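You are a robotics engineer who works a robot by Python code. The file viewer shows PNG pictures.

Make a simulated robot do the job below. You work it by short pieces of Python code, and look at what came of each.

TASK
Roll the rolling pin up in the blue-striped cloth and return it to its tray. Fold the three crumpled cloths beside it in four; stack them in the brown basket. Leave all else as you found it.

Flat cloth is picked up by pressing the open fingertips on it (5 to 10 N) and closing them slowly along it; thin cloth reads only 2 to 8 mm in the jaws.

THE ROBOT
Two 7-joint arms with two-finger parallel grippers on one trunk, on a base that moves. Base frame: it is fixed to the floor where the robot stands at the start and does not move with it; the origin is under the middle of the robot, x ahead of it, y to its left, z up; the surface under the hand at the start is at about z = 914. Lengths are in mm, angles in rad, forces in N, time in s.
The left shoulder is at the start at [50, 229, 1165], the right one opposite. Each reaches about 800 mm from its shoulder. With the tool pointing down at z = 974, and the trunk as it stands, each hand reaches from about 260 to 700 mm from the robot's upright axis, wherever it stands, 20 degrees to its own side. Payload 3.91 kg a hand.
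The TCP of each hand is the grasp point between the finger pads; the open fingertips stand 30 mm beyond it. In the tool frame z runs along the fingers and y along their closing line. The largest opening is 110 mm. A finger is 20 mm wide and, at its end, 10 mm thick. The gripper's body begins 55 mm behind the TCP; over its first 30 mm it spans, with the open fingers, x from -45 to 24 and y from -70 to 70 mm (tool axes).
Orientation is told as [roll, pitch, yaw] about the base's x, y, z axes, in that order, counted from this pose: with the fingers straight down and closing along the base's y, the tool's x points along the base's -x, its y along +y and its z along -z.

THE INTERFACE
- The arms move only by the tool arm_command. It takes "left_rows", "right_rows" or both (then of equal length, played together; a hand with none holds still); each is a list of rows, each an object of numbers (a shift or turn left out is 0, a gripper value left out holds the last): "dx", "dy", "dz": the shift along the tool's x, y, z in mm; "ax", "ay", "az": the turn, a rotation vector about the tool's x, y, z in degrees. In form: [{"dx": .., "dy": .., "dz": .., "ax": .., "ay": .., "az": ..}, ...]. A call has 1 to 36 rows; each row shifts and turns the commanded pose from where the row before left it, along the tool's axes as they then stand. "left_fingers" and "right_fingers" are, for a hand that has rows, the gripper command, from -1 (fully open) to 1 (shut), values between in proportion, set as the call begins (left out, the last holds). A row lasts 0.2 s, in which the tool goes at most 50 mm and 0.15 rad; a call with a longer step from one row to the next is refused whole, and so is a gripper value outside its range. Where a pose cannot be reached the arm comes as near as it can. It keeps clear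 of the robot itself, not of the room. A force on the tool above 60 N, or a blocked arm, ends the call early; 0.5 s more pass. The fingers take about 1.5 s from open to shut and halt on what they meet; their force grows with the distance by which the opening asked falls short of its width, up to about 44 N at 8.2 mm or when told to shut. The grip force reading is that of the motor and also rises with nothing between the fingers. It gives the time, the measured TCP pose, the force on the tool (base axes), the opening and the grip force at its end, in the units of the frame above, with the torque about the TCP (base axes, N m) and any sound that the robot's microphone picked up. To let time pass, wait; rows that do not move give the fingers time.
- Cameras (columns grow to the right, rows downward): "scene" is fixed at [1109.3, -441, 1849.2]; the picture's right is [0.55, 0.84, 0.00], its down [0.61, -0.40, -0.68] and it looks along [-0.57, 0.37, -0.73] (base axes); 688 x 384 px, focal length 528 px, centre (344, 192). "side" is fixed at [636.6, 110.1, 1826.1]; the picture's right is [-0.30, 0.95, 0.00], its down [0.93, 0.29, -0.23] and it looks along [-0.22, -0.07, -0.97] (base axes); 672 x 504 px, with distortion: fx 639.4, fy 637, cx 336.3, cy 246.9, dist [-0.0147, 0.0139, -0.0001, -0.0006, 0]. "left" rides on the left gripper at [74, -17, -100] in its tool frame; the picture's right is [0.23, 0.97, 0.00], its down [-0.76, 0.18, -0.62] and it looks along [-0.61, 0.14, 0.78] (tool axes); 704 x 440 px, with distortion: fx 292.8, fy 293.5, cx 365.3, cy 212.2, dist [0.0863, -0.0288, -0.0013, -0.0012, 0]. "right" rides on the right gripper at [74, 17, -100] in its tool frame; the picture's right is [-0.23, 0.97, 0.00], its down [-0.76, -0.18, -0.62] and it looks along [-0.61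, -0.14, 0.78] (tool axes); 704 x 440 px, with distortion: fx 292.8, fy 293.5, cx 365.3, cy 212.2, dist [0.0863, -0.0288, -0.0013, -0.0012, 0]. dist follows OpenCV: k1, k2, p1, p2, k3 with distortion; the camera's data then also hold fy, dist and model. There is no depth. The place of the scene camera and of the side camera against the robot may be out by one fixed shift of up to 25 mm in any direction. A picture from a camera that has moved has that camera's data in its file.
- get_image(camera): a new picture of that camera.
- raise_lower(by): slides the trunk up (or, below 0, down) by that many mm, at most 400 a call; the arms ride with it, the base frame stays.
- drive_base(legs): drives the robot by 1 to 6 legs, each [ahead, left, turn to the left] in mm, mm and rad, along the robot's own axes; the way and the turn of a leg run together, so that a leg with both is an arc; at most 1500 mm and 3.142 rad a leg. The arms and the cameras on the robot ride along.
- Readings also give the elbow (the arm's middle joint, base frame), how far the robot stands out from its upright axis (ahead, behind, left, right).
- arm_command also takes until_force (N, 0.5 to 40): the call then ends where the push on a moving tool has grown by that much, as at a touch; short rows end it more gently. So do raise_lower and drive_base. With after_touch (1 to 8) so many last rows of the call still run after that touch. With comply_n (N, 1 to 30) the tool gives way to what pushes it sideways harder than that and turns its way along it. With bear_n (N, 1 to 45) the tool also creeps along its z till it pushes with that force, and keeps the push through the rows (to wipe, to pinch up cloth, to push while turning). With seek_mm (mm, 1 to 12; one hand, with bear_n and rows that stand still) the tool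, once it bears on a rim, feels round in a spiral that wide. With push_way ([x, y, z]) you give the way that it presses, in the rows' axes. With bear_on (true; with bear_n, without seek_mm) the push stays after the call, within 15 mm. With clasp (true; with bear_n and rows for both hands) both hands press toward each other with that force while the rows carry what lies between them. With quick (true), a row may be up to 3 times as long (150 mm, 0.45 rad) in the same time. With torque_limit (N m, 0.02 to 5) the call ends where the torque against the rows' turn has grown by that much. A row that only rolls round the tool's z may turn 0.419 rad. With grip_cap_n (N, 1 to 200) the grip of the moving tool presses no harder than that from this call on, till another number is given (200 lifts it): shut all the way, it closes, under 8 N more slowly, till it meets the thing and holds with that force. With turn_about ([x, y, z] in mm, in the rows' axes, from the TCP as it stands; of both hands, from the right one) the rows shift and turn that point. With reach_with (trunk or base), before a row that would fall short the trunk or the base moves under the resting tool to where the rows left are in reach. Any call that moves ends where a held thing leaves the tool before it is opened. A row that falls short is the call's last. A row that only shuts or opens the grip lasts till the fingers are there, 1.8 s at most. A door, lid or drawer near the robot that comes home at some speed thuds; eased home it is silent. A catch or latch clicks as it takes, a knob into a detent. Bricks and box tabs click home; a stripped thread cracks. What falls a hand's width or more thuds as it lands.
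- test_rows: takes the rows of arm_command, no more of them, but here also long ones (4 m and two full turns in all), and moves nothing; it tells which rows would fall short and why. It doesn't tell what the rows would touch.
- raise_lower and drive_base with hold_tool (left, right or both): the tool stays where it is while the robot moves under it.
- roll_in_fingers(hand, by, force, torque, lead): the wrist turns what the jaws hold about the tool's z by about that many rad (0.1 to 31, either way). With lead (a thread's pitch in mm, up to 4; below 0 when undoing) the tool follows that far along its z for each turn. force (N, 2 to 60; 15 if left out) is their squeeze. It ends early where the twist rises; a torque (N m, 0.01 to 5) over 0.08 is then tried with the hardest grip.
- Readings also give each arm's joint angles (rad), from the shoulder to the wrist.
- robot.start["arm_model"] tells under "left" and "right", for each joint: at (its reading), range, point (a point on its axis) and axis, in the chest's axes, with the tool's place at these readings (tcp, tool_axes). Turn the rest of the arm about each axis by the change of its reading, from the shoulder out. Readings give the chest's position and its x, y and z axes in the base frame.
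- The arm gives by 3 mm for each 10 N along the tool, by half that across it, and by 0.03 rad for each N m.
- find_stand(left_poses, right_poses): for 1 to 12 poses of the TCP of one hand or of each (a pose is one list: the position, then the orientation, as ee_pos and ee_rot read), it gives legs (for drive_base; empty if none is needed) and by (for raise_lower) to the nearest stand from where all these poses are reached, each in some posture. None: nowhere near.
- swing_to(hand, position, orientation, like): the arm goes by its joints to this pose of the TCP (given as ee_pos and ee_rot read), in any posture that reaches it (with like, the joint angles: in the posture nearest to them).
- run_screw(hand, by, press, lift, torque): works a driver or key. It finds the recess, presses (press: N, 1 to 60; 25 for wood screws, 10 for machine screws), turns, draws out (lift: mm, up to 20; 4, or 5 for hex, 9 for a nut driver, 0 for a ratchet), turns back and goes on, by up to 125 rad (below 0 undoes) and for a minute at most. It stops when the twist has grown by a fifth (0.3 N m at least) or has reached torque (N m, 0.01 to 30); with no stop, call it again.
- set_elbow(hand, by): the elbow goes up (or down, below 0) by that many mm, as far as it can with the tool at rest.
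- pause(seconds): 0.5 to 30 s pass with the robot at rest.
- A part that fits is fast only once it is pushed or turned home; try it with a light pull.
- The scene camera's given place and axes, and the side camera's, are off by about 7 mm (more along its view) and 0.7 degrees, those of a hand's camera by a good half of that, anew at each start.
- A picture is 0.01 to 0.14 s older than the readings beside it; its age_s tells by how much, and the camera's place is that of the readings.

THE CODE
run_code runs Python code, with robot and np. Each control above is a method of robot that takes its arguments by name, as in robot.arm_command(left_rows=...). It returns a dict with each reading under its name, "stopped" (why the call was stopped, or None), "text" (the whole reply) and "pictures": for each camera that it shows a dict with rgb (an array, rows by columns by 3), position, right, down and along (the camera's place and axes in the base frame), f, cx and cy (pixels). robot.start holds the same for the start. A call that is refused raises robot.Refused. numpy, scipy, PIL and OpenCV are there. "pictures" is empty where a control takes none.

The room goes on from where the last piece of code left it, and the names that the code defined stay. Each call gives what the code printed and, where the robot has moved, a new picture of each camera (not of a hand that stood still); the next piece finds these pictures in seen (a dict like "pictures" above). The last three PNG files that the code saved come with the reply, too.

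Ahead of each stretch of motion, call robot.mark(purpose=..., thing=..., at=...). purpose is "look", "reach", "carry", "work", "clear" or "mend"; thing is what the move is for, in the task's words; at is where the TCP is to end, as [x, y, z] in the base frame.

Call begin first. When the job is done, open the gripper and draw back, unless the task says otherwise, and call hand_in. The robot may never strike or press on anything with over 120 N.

Request:
begin()

```text
The code runs in /workdir/runs/start0.
time_s: 0.0
left_ee_pos: [456.7, 361.5, 1087.4]
left_ee_rot: [-0.003, 0.005, -0.005]
left_force: [0.0, 0.0, 0.0]
left_ft_torque: [0.0, 0.0, 0.0]
left_width: 110.0
left_finger_force: 0.0
left_joint angles: [-0.588, 2.26, 0.529, 1.651, 2.129, -1.375, 0.394]
left_elbow: [178.0, 462.1, 1325.9]
right_ee_pos: [462.2, -14.8, 1146.8]
right_ee_rot: [0.007, -0.007, 0.0]
right_force: [0.0, 0.0, 0.0]
right_ft_torque: [0.0, 0.0, 0.0]
right_width: 110.0
right_finger_force: 0.1
right_joint angles: [2.004, 0.237, -1.623, 1.395, -1.168, 1.682, -1.97]
right_elbow: [328.0, -281.9, 1292.9]
trunk travel left (down, up): [-385.0, 118.0]
robot x, y, heading: [-0.2, 2.2, 0.001]
stands out: [500.0, 300.0, 540.0, 340.0]
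chest position: [-0.1, -0.0, 1165.0]
chest axes: [[1.0, 0.0, 0.0], [0.0, 1.0, 0.0], [0.0, 0.0, 1.0]]
at 0 s; pictures: scene, right, left, side
```

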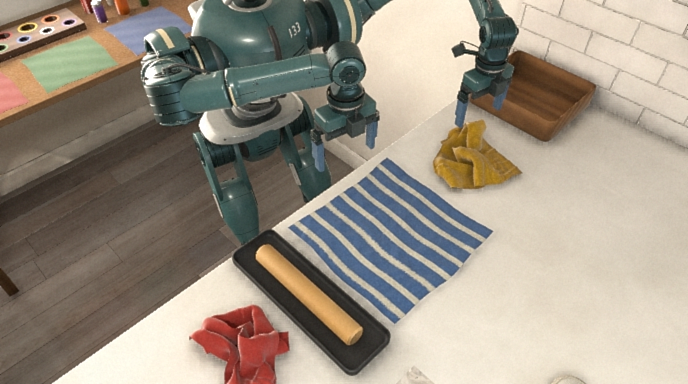

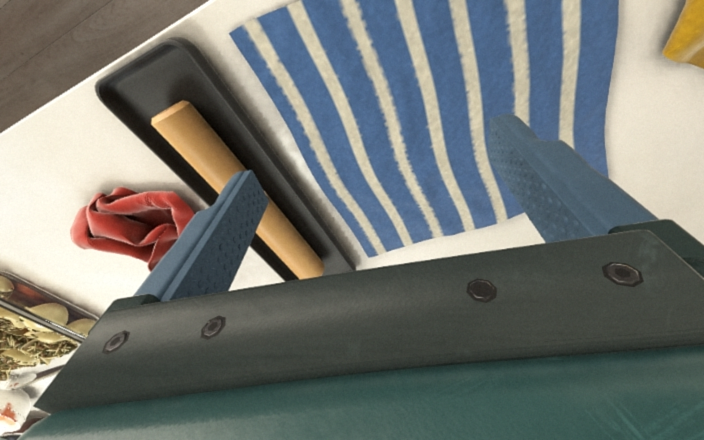

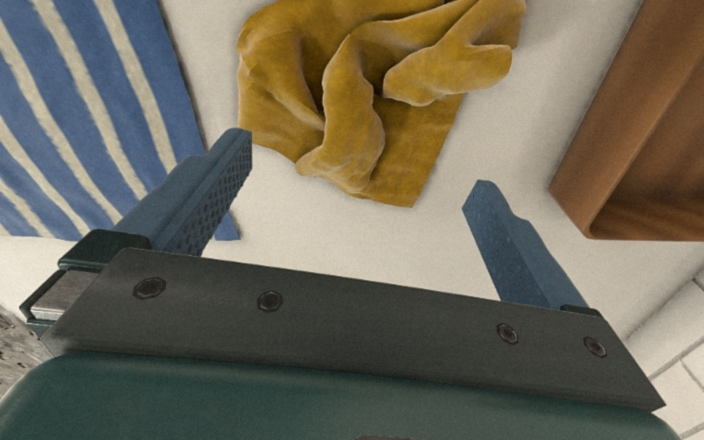

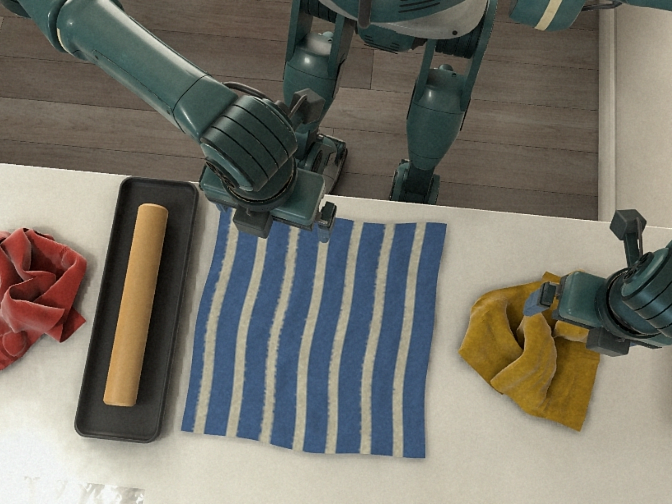

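```python
import numpy as np, cv2, json
from PIL import Image
print(robot.start.keys())
P=robot.start['pictures']
for k,v in P.items():
    print(k,{a:(b if a!='rgb' else b.shape) for a,b in v.items()})
print(robot.start['arm_model'])
print(robot.start['text'])
def save(rgb,name,s=2,box=None):
    im=Image.fromarray(rgb)
    if box: im=im.crop(box)
    im=im.resize((int(im.width*s),int(im.height*s)),Image.LANCZOS); im.save(name)
save(P['scene']['rgb'],'a.png',2.5)
save(P['side']['rgb'],'b.png',2.5)
save(P['right']['rgb'],'c.png',2.2)
```

```text
dict_keys(['stopped', 'text', 'time_s', 'left_ee_pos', 'left_ee_rot', 'left_force', 'left_ft_torque', 'left_width', 'left_finger_force', 'left_joint angles', 'left_elbow', 'right_ee_pos', 'right_ee_rot', 'right_force', 'right_ft_torque', 'right_width', 'right_finger_force', 'right_joint angles', 'right_elbow', 'trunk travel left (down, up)', 'robot x, y, heading', 'stands out', 'chest position', 'chest axes', 'pictures', 'arm_model'])
scene {'position': array([1109.3, -441. , 1849.2]), 'right': array([0.549 , 0.8358, 0.    ]), 'down': array([ 0.6118, -0.4019, -0.6813]), 'along': array([-0.5695,  0.3741, -0.732 ]), 'f': 527.5, 'cx': 344.0, 'cy': 192.0, 'age_s': 0.095, 'rgb': (384, 688, 3)}
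right {'position': array([ 387.3,    2. , 1247.7]), 'right': array([0.2263, 0.9741, 0.0086]), 'down': array([ 0.7569, -0.1813,  0.6279]), 'along': array([ 0.6131, -0.1356, -0.7782]), 'f': 292.8, 'cx': 365.3, 'cy': 212.2, 'fy': 293.5, 'dist': array([ 0.0863, -0.0288, -0.0013, -0.0012,  0.    ]), 'model': 'radial', 'age_s': 0.088, 'rgb': (440, 704, 3)}
left {'position': array([ 383.1,  345.5, 1188.1]), 'right': array([-0.2238,  0.9746, -0.0017]), 'down': array([0.7649, 0.1767, 0.6194]), 'along': array([ 0.604 ,  0.1373, -0.7851]), 'f': 292.8, 'cx': 365.3, 'cy': 212.2, 'fy': 293.5, 'dist': array([ 0.0863, -0.0288, -0.0013, -0.0012,  0.    ]), 'model': 'radial', 'age_s': 0.097, 'rgb': (440, 704, 3)}
side {'position': array([ 636.6,  110.1, 1826.1]), 'right': array([-0.2981,  0.9545,  0.    ]), 'down': array([ 0.9284,  0.29  , -0.2322]), 'along': array([-0.2216, -0.0692, -0.9727]), 'f': 639.4, 'cx': 336.3, 'cy': 246.9, 'fy': 637.0, 'dist': array([-0.0147,  0.0139, -0.0001, -0.0006,  0.    ]), 'model': 'radial', 'age_s': 0.092, 'rgb': (504, 672, 3)}
{'left': {'at': [-0.58765, 2.26055, 0.52814, 1.65056, 2.12913, -1.37549, 0.39375], 'range': [[-1.15192, 2.96706], [-0.40143, 2.56563], [-2.56563, 2.56563], [0.03491, 2.51327], [-2.86234, 2.86234], [-2.00713, 2.00713], [-3.00197, 3.00197]], 'point': [[50.0, 164.6, 0.0], [50.0, 229.0, 0.0], [82.8, 300.7, 49.2], [178.1, 461.7, 161.0], [273.3, 440.0, 152.4], [457.6, 362.3, 112.2], [457.3, 362.1, 57.2]], 'axis': [[0.0, -1.0, 0.0], [0.8322, 0.0, -0.5545], [-0.3528, -0.7715, -0.5295], [0.05, 0.5496, -0.834], [-0.9033, 0.3812, 0.1971], [-0.3879, -0.9217, 0.0047], [0.0046, 0.0032, 1.0]], 'slides': [False, False, False, False, False, False, False], 'tcp': [456.7, 361.7, -77.8], 'tool_axes': [[-1.0, 0.0046, 0.0046], [0.0046, 1.0, -0.0032], [-0.0046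, -0.0032, -1.0]]}, 'right': {'at': [2.00399, 0.23649, -1.62385, 1.39365, -1.16832, 1.6832, -1.971], 'range': [[-1.15192, 2.96706], [-0.40143, 2.56563], [-2.56563, 2.56563], [0.03491, 2.51327], [-2.86234, 2.86234], [-2.00713, 2.00713], [-3.00197, 3.00197]], 'point': [[50.0, -164.6, 0.0], [50.0, -229.0, 0.0], [132.1, -250.8, 38.0], [328.2, -282.2, 127.5], [381.9, -202.5, 147.0], [460.7, -16.0, 171.7], [461.1, -15.6, 116.7]], 'axis': [[0.0, -1.0, 0.0], [0.4198, 0.0, -0.9076], [0.8823, -0.2343, 0.4081], [-0.4079, 0.0516, 0.9115], [0.3864, 0.9143, 0.1211], [-0.9209, 0.3898, -0.0044], [0.0076, 0.0066, -0.9999]], 'slides': [False, False, False, False, False, False, False], 'tcp': [462.1, -14.7, -18.3], 'tool_axes': [[-1.0, 0.0003, -0.0076], [0.0002, 1.0, 0.0066], [0.0076, 0.0066, -0.9999]]}}
time_s: 0.0
left_ee_pos: [456.7, 361.5, 1087.4]
left_ee_rot: [-0.003, 0.005, -0.005]
left_force: [0.0, 0.0, 0.0]
left_ft_torque: [0.0, 0.0, 0.0]
left_width: 110.0
left_finger_force: 0.0
left_joint angles: [-0.588, 2.26, 0.529, 1.651, 2.129, -1.375, 0.394]
left_elbow: [178.0, 462.1, 1325.9]
right_ee_pos: [462.2, -14.8, 1146.8]
right_ee_rot: [0.007, -0.007, 0.0]
right_force: [0.0, 0.0, 0.0]
right_ft_torque: [0.0, 0.0, 0.0]
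right_width: 110.0
right_finger_force: 0.1
right_joint angles: [2.004, 0.237, -1.623, 1.395, -1.168, 1.682, -1.97]
right_elbow: [328.0, -281.9, 1292.9]
trunk travel left (down, up): [-385.0, 118.0]
robot x, y, heading: [-0.2, 2.2, 0.001]
stands out: [500.0, 300.0, 540.0, 340.0]
chest position: [-0.1, -0.0, 1165.0]
chest axes: [[1.0, 0.0, 0.0], [0.0, 1.0, 0.0], [0.0, 0.0, 1.0]]
at 0 s; pictures: a.png, b.png, c.png
```

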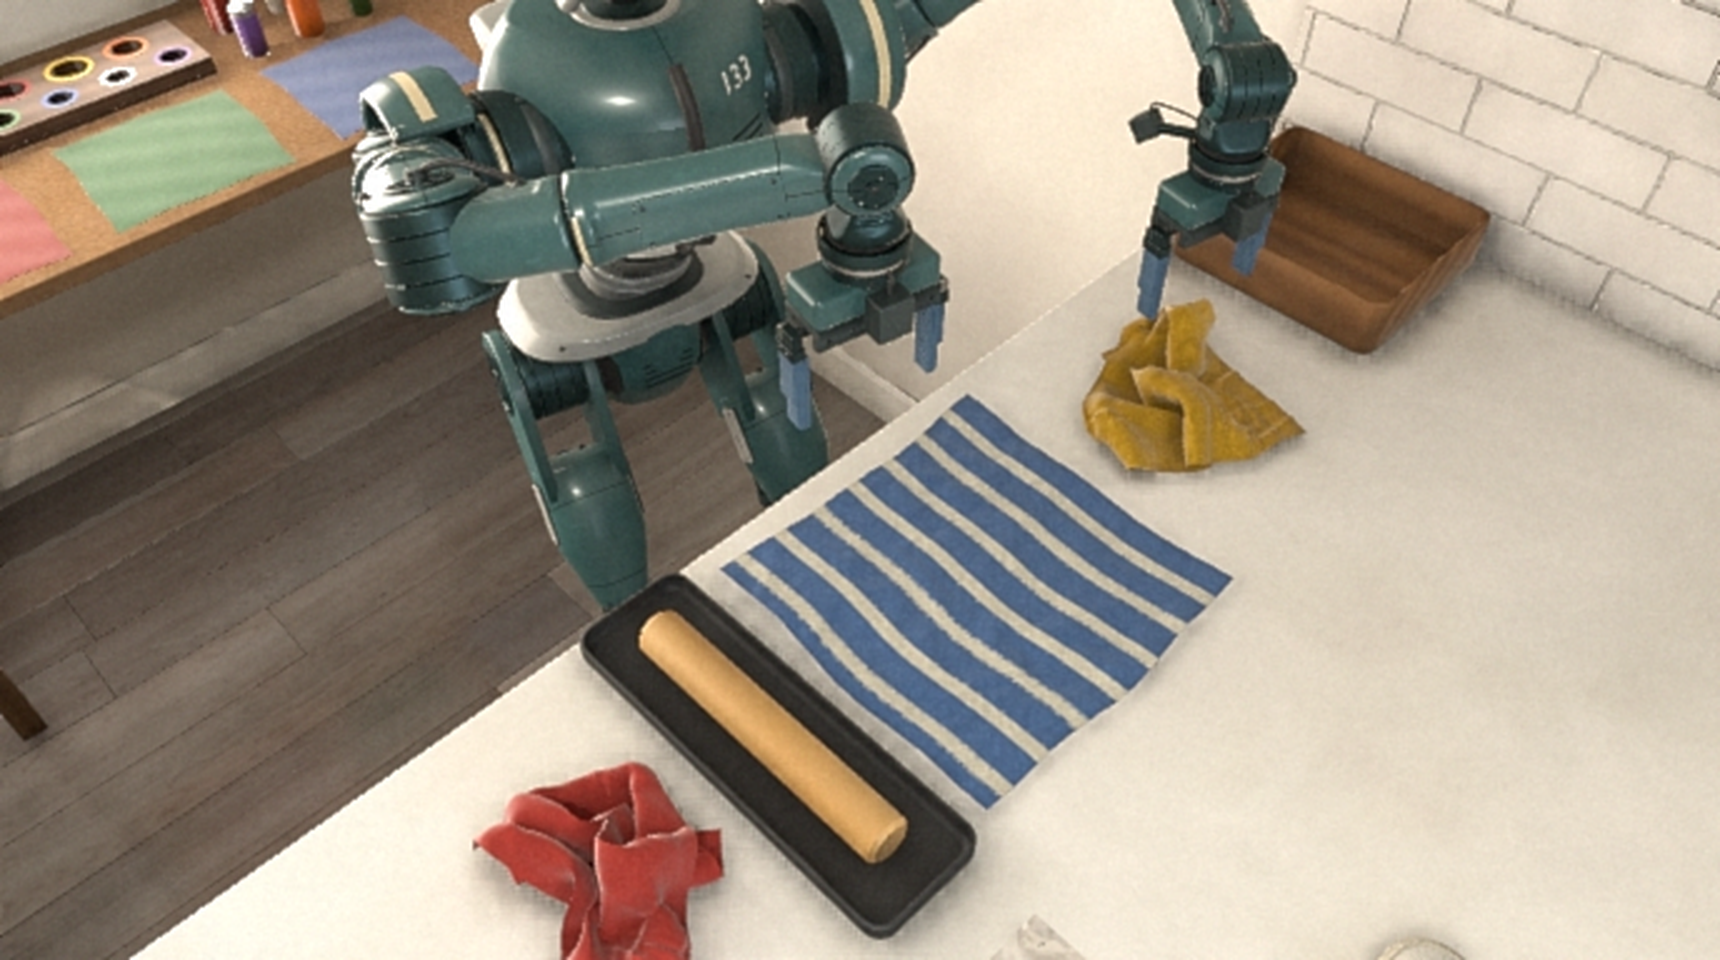

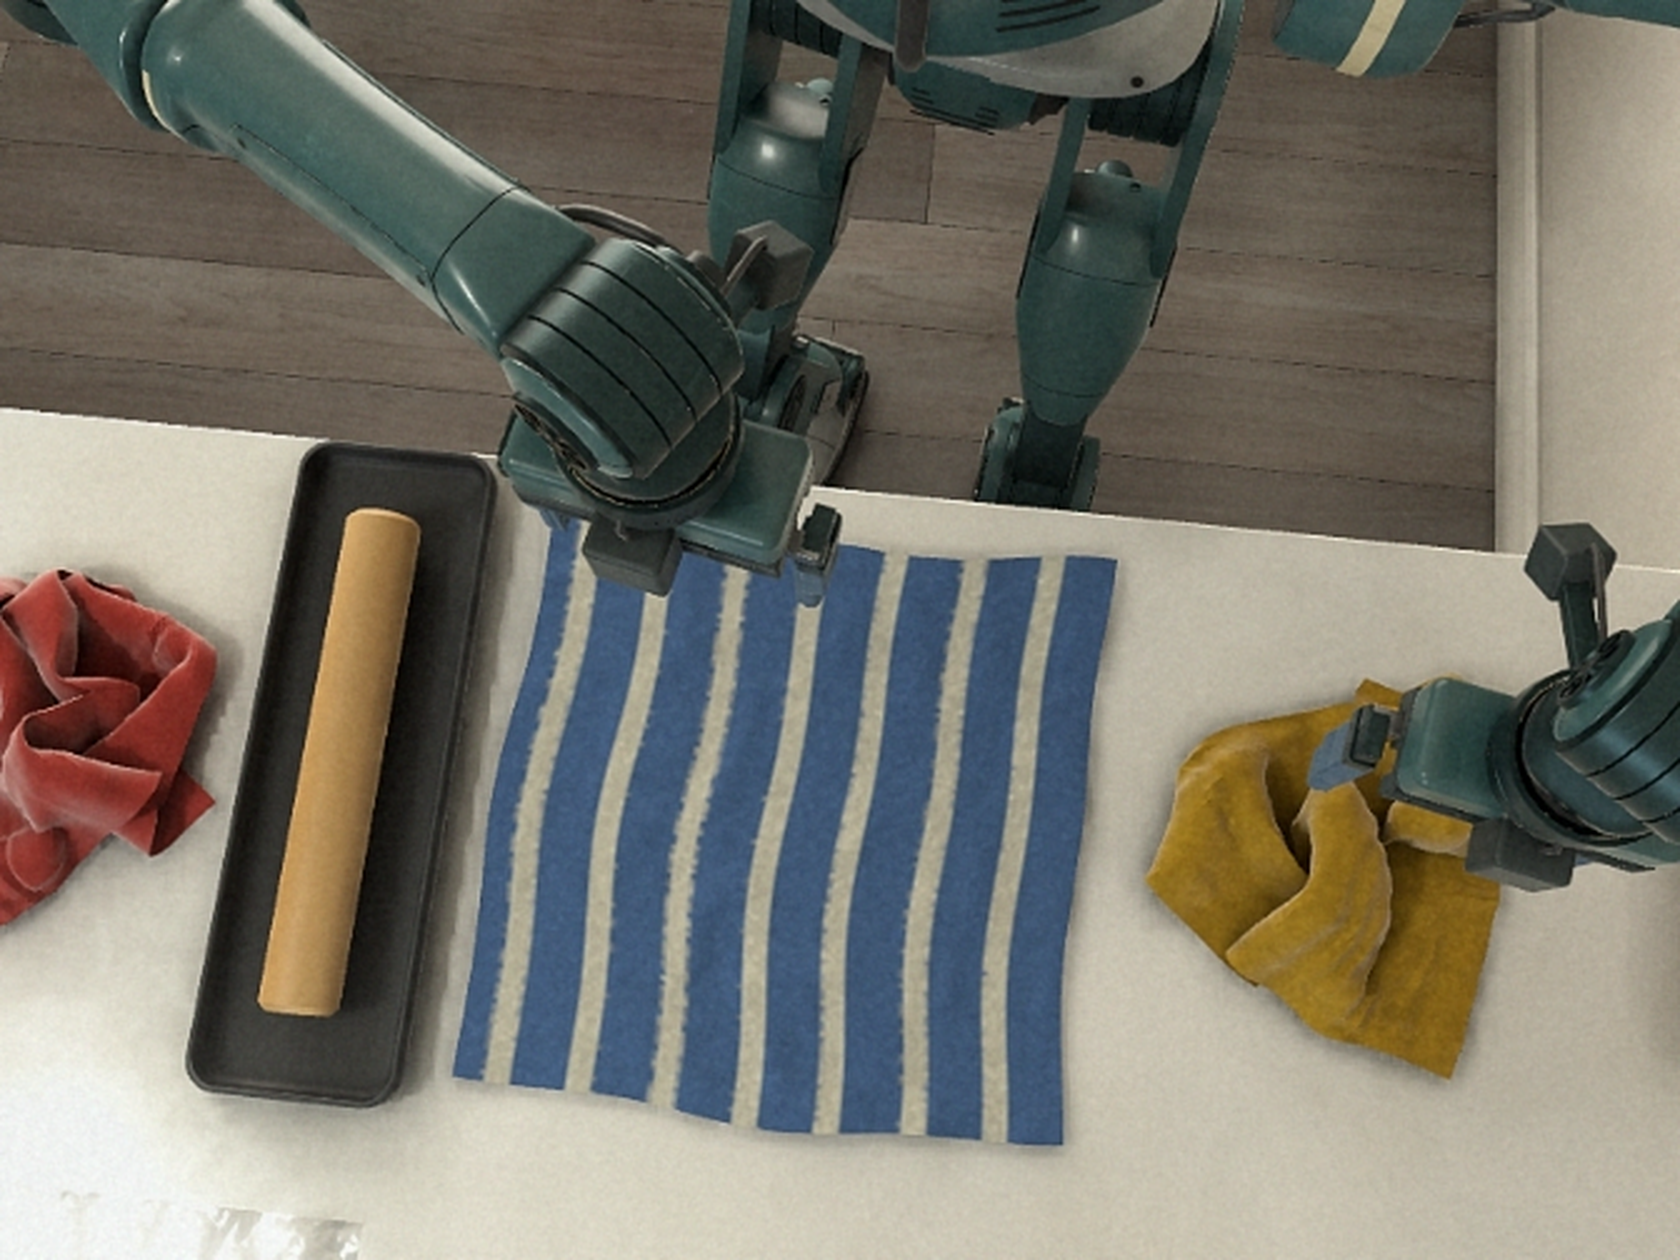

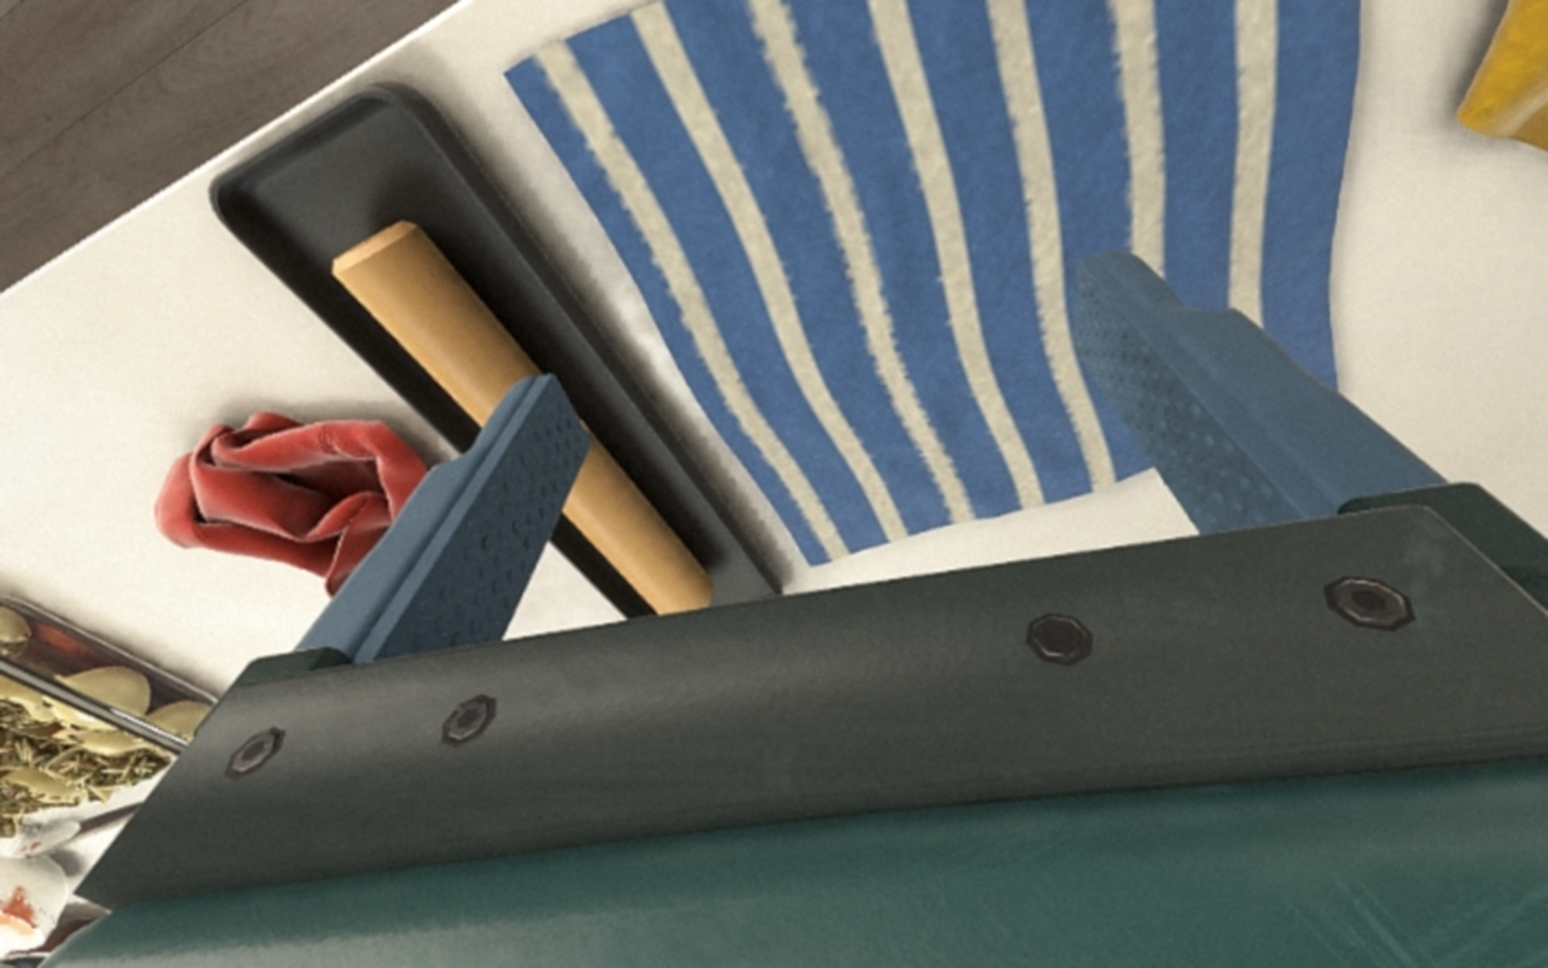

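```python
from scipy.spatial.transform import Rotation as Rot
def K(c): return np.array([[c['f'],0,c['cx']],[0,c.get('fy',c['f']),c['cy']],[0,0,1.]])
def D(c): return np.array(c.get('dist',np.zeros(5)),float)
def Rc(c): return np.array([c['right'],c['down'],c['along']],float)
def proj(c,p):
    p=np.atleast_2d(np.array(p,float)); q=(p-c['position'])@Rc(c).T
    x=q[:,0]/q[:,2]; y=q[:,1]/q[:,2]; k1,k2,p1,p2,k3=D(c); r2=x*x+y*y
    f=1+k1*r2+k2*r2*r2+k3*r2**3
    xd=x*f+2*p1*x*y+p2*(r2+2*x*x); yd=y*f+p1*(r2+2*y*y)+2*p2*x*y
    uv=np.stack([c['f']*xd+c['cx'],c.get('fy',c['f'])*yd+c['cy']],1)
    uv[(q[:,2]<=1)|(r2>3.2)]=-1e4
    return uv
def ray(c,uv):
    n=cv2.undistortPointsIter(np.array(uv,float).reshape(-1,1,2),K(c),D(c),None,None,(3,100,1e-9)).reshape(-1,2)
    d=np.c_[n,np.ones(len(n))]@Rc(c); return d/np.linalg.norm(d,axis=1,keepdims=True)
def unp(c,uv,z=914):
    d=ray(c,uv); t=(z-c['position'][2])/d[:,2]; return c['position']+d*t[:,None]
def tri(*obs):
    A=np.zeros((3,3));b=np.zeros(3);L=[]
    for c,uv in obs:
        d=ray(c,[uv])[0];M=np.eye(3)-np.outer(d,d);A+=M;b+=M@c['position'];L.append((M,c['position']))
    p=np.linalg.solve(A,b); return p.round(1),[round(float(np.linalg.norm(M@(p-o))),1) for M,o in L]
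def ortho(c,xr=(200,900),yr=(-600,700),s=1.2,z=914,name=None,grid=50):
    # image: up = +x, left = +y  (robot's view)
    xs=np.arange(xr[1],xr[0],-1/s); ys=np.arange(yr[1],yr[0],-1/s)
    X,Y=np.meshgrid(xs,ys,indexing='ij')
    uv=proj(c,np.c_[X.ravel(),Y.ravel(),np.full(X.size,z)]).astype(np.float32)
    im=cv2.remap(c['rgb'],uv[:,0].reshape(X.shape),uv[:,1].reshape(X.shape),cv2.INTER_CUBIC)
    if grid:
        ov=im.copy()
        for x in range(int(np.ceil(xr[0]/grid))*grid,int(xr[1]),grid):
            r=int((xr[1]-x)*s); cv2.line(ov,(0,r),(im.shape[1],r),(0,160,0),1)
        for y in range(int(np.ceil(yr[0]/grid))*grid,int(yr[1]),grid):
            q=int((yr[1]-y)*s); cv2.line(ov,(q,0),(q,im.shape[0]),(0,160,0),1)
        im=cv2.addWeighted(ov,0.35,im,0.65,0)
        for x in range(int(np.ceil(xr[0]/grid))*grid,int(xr[1]),grid):
            r=int((xr[1]-x)*s); cv2.putText(im,str(x),(2,r-2),0,0.4,(255,0,255),1)
        for y in range(int(np.ceil(yr[0]/grid))*grid,int(yr[1]),grid):
            q=int((yr[1]-y)*s); cv2.putText(im,str(y),(q+1,12),0,0.4,(255,0,255),1)
    if name: Image.fromarray(im).save(name)
    return im
ortho(P['side'],(100,950),(-550,750),name='a.png');ortho(P['scene'],(100,1150),(-650,950),s=1,name='b.png');ortho(P['right'],(100,1150),(-1050,550),s=1,name='c.png');
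```

```text
at 0 s; pictures: a.png, b.png, c.png
```

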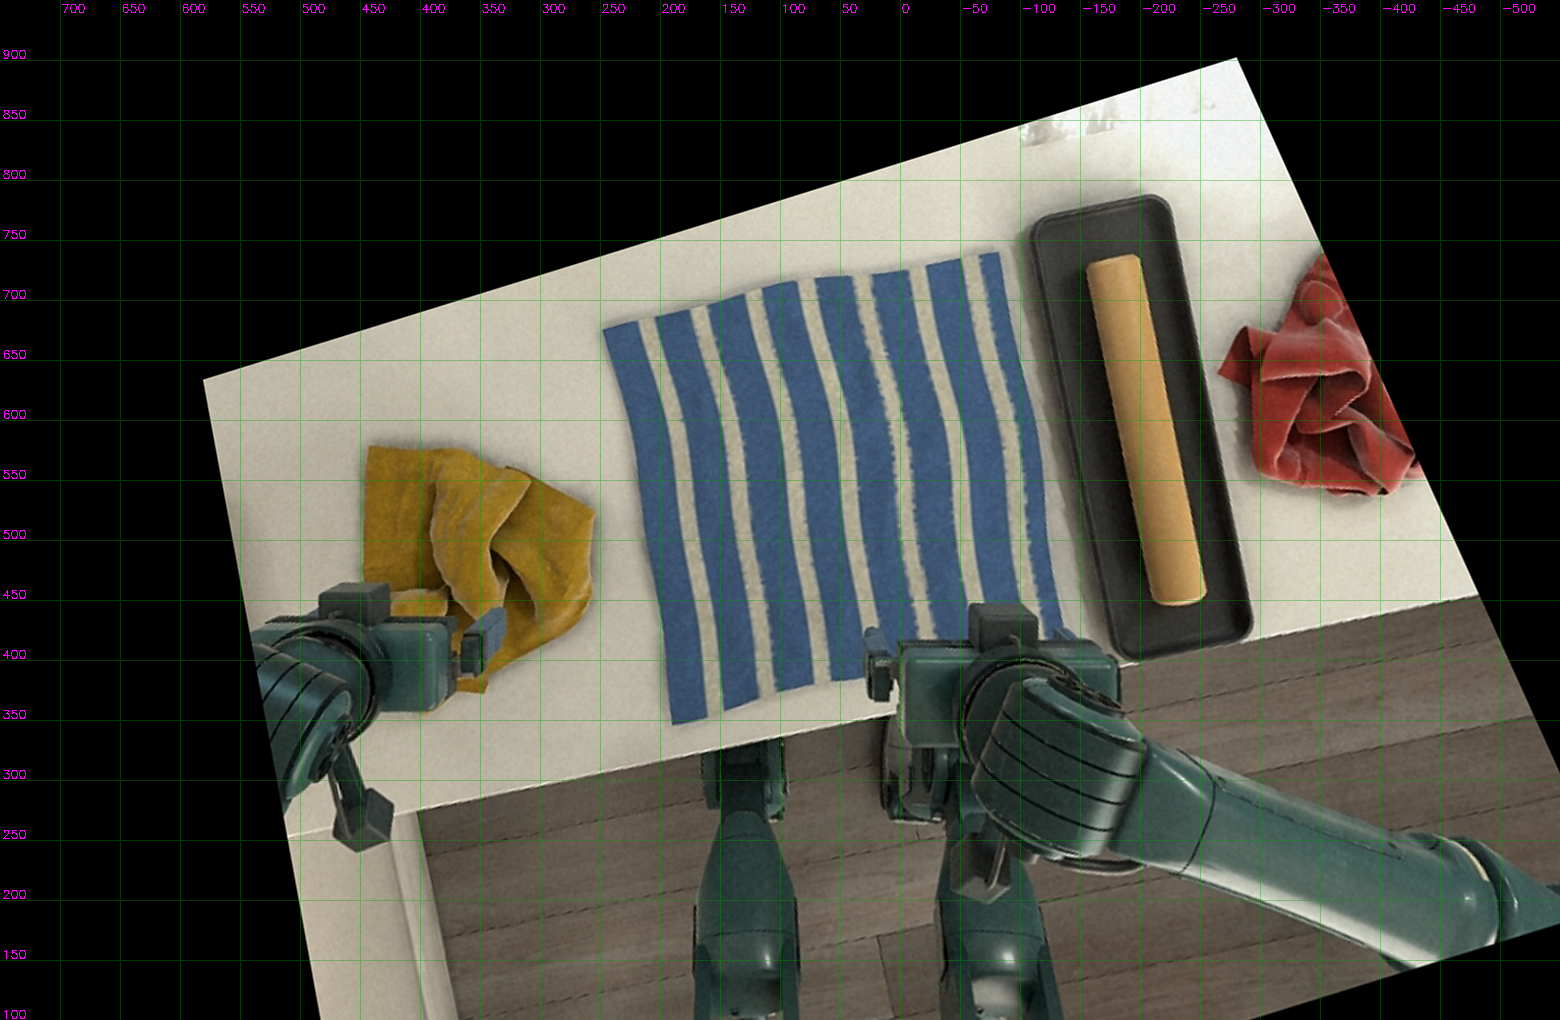

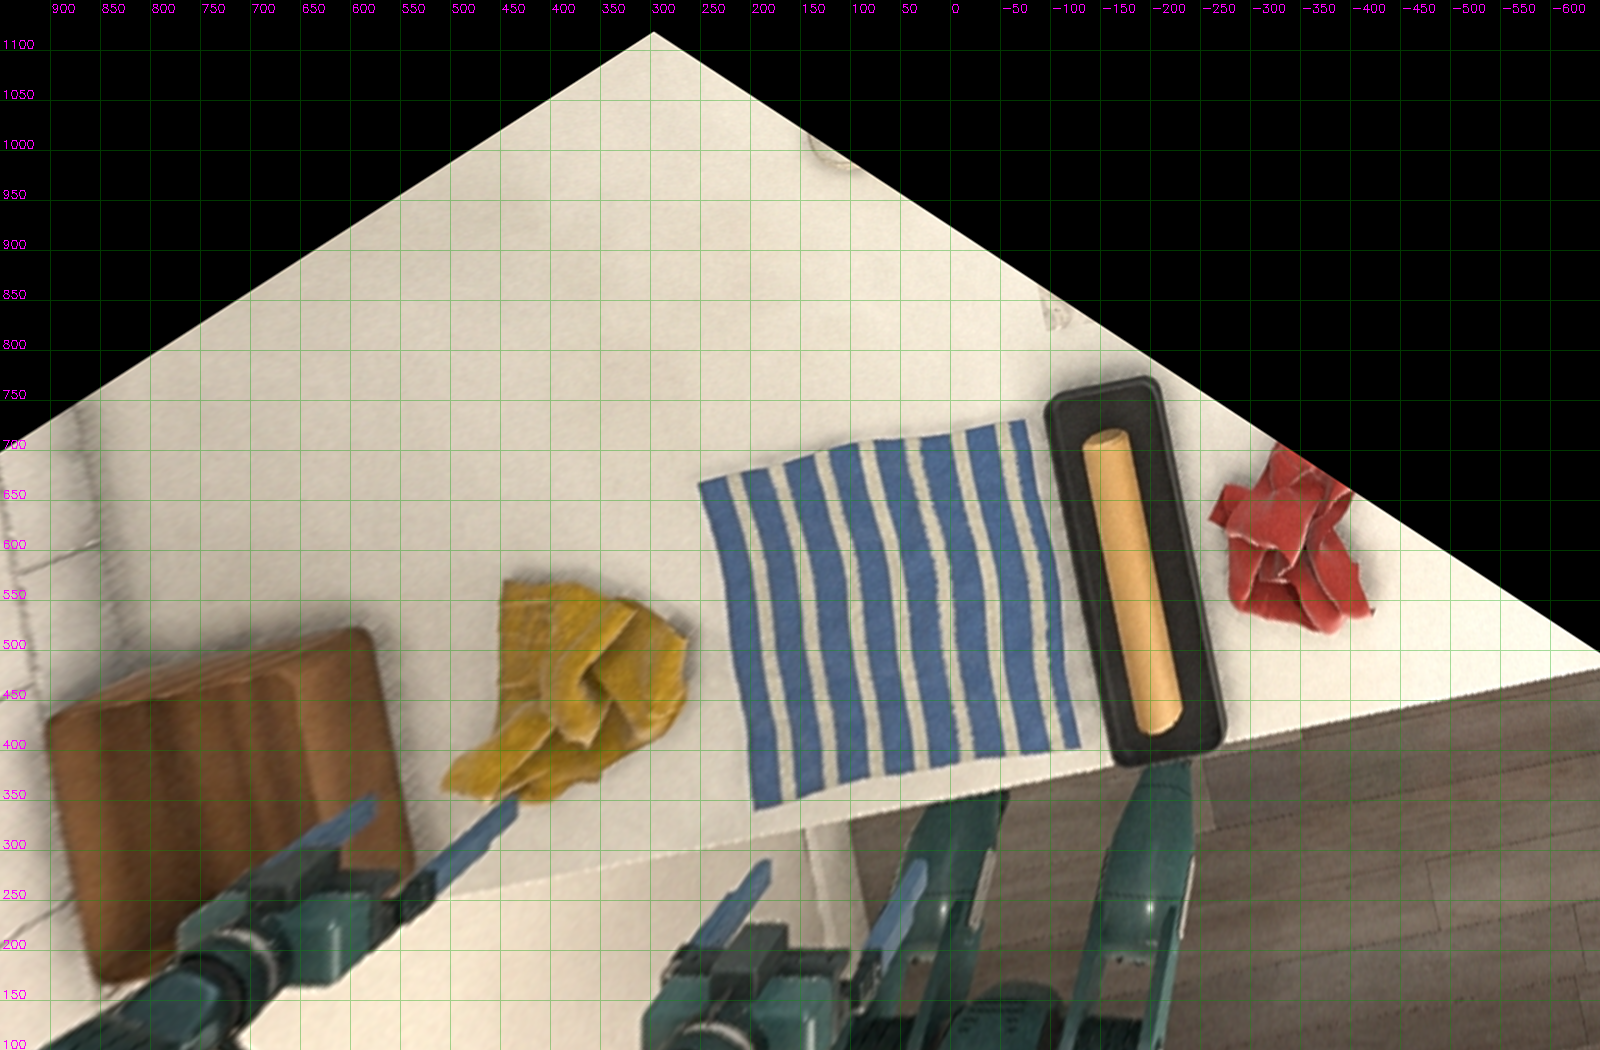

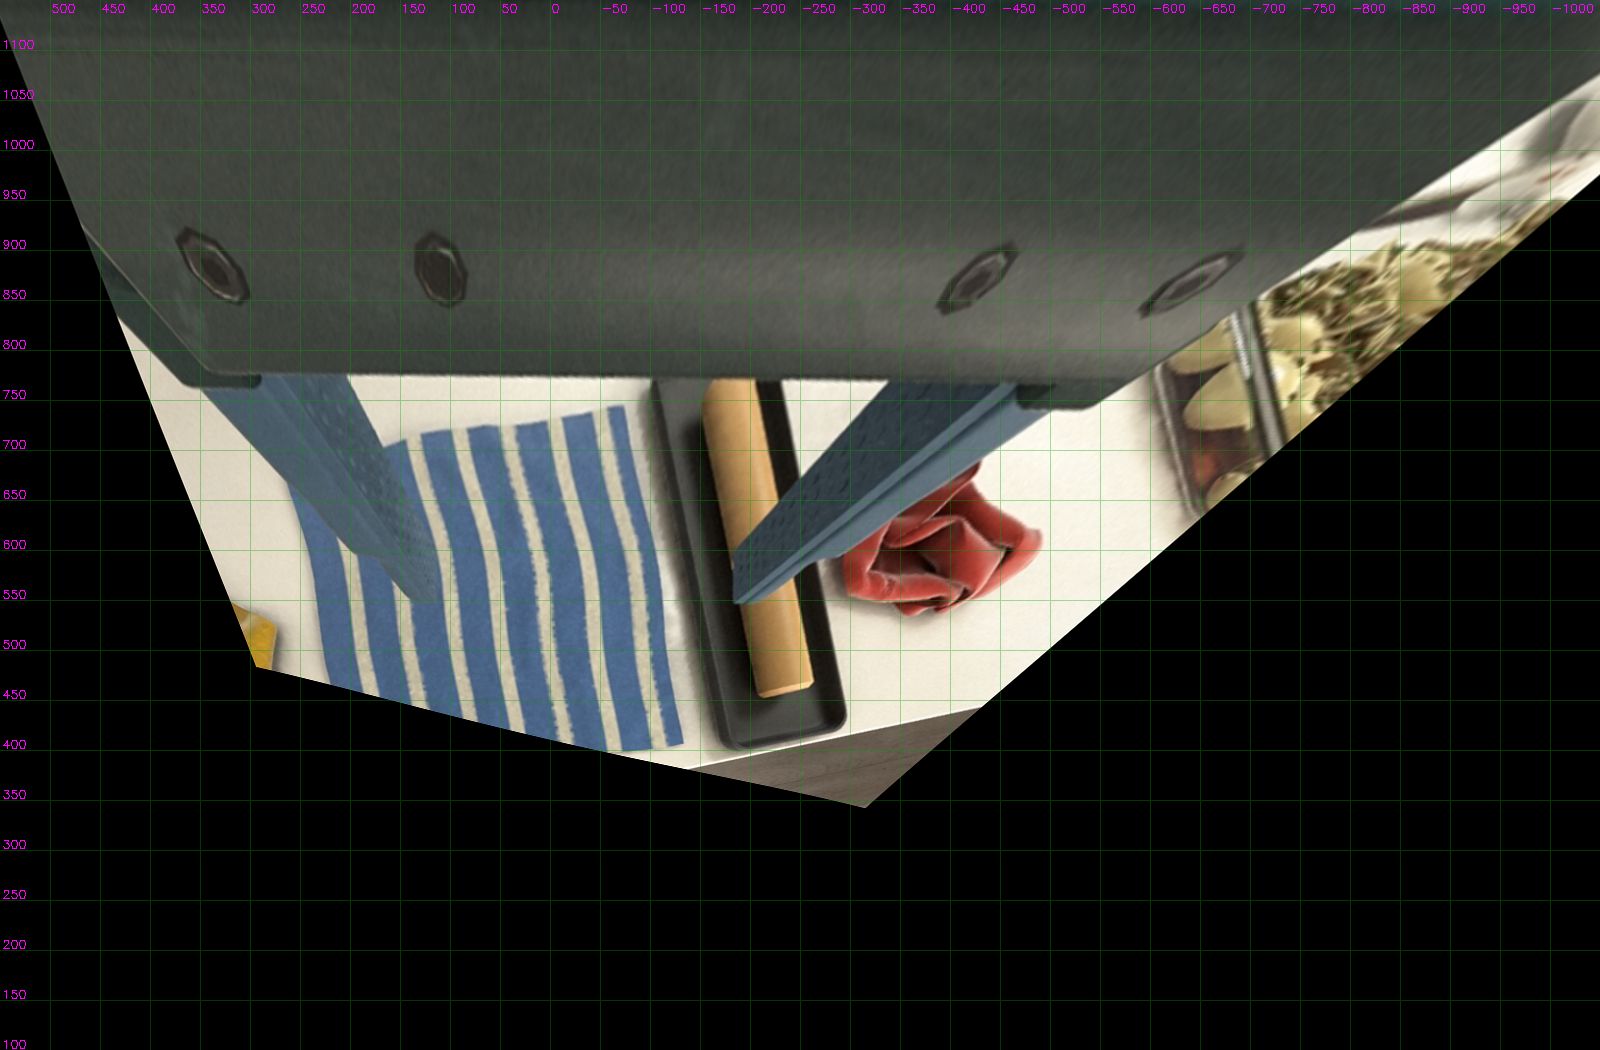

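```python
save(P['left']['rgb'],'a.png',2.3)
ortho(P['left'],(150,1150),(-450,950),s=1.1,name='b.png')
a=Image.fromarray(P['scene']['rgb']).crop((150,280,450,384)).resize((1500,520),Image.LANCZOS)
b=Image.fromarray(P['side']['rgb']).crop((0,404,300,504)).resize((1500,500),Image.LANCZOS)
c=Image.new('RGB',(1500,1020));c.paste(a,(0,0));c.paste(b,(0,520));c.save('c.png')
```

```text
at 0 s; pictures: a.png, b.png, c.png
```

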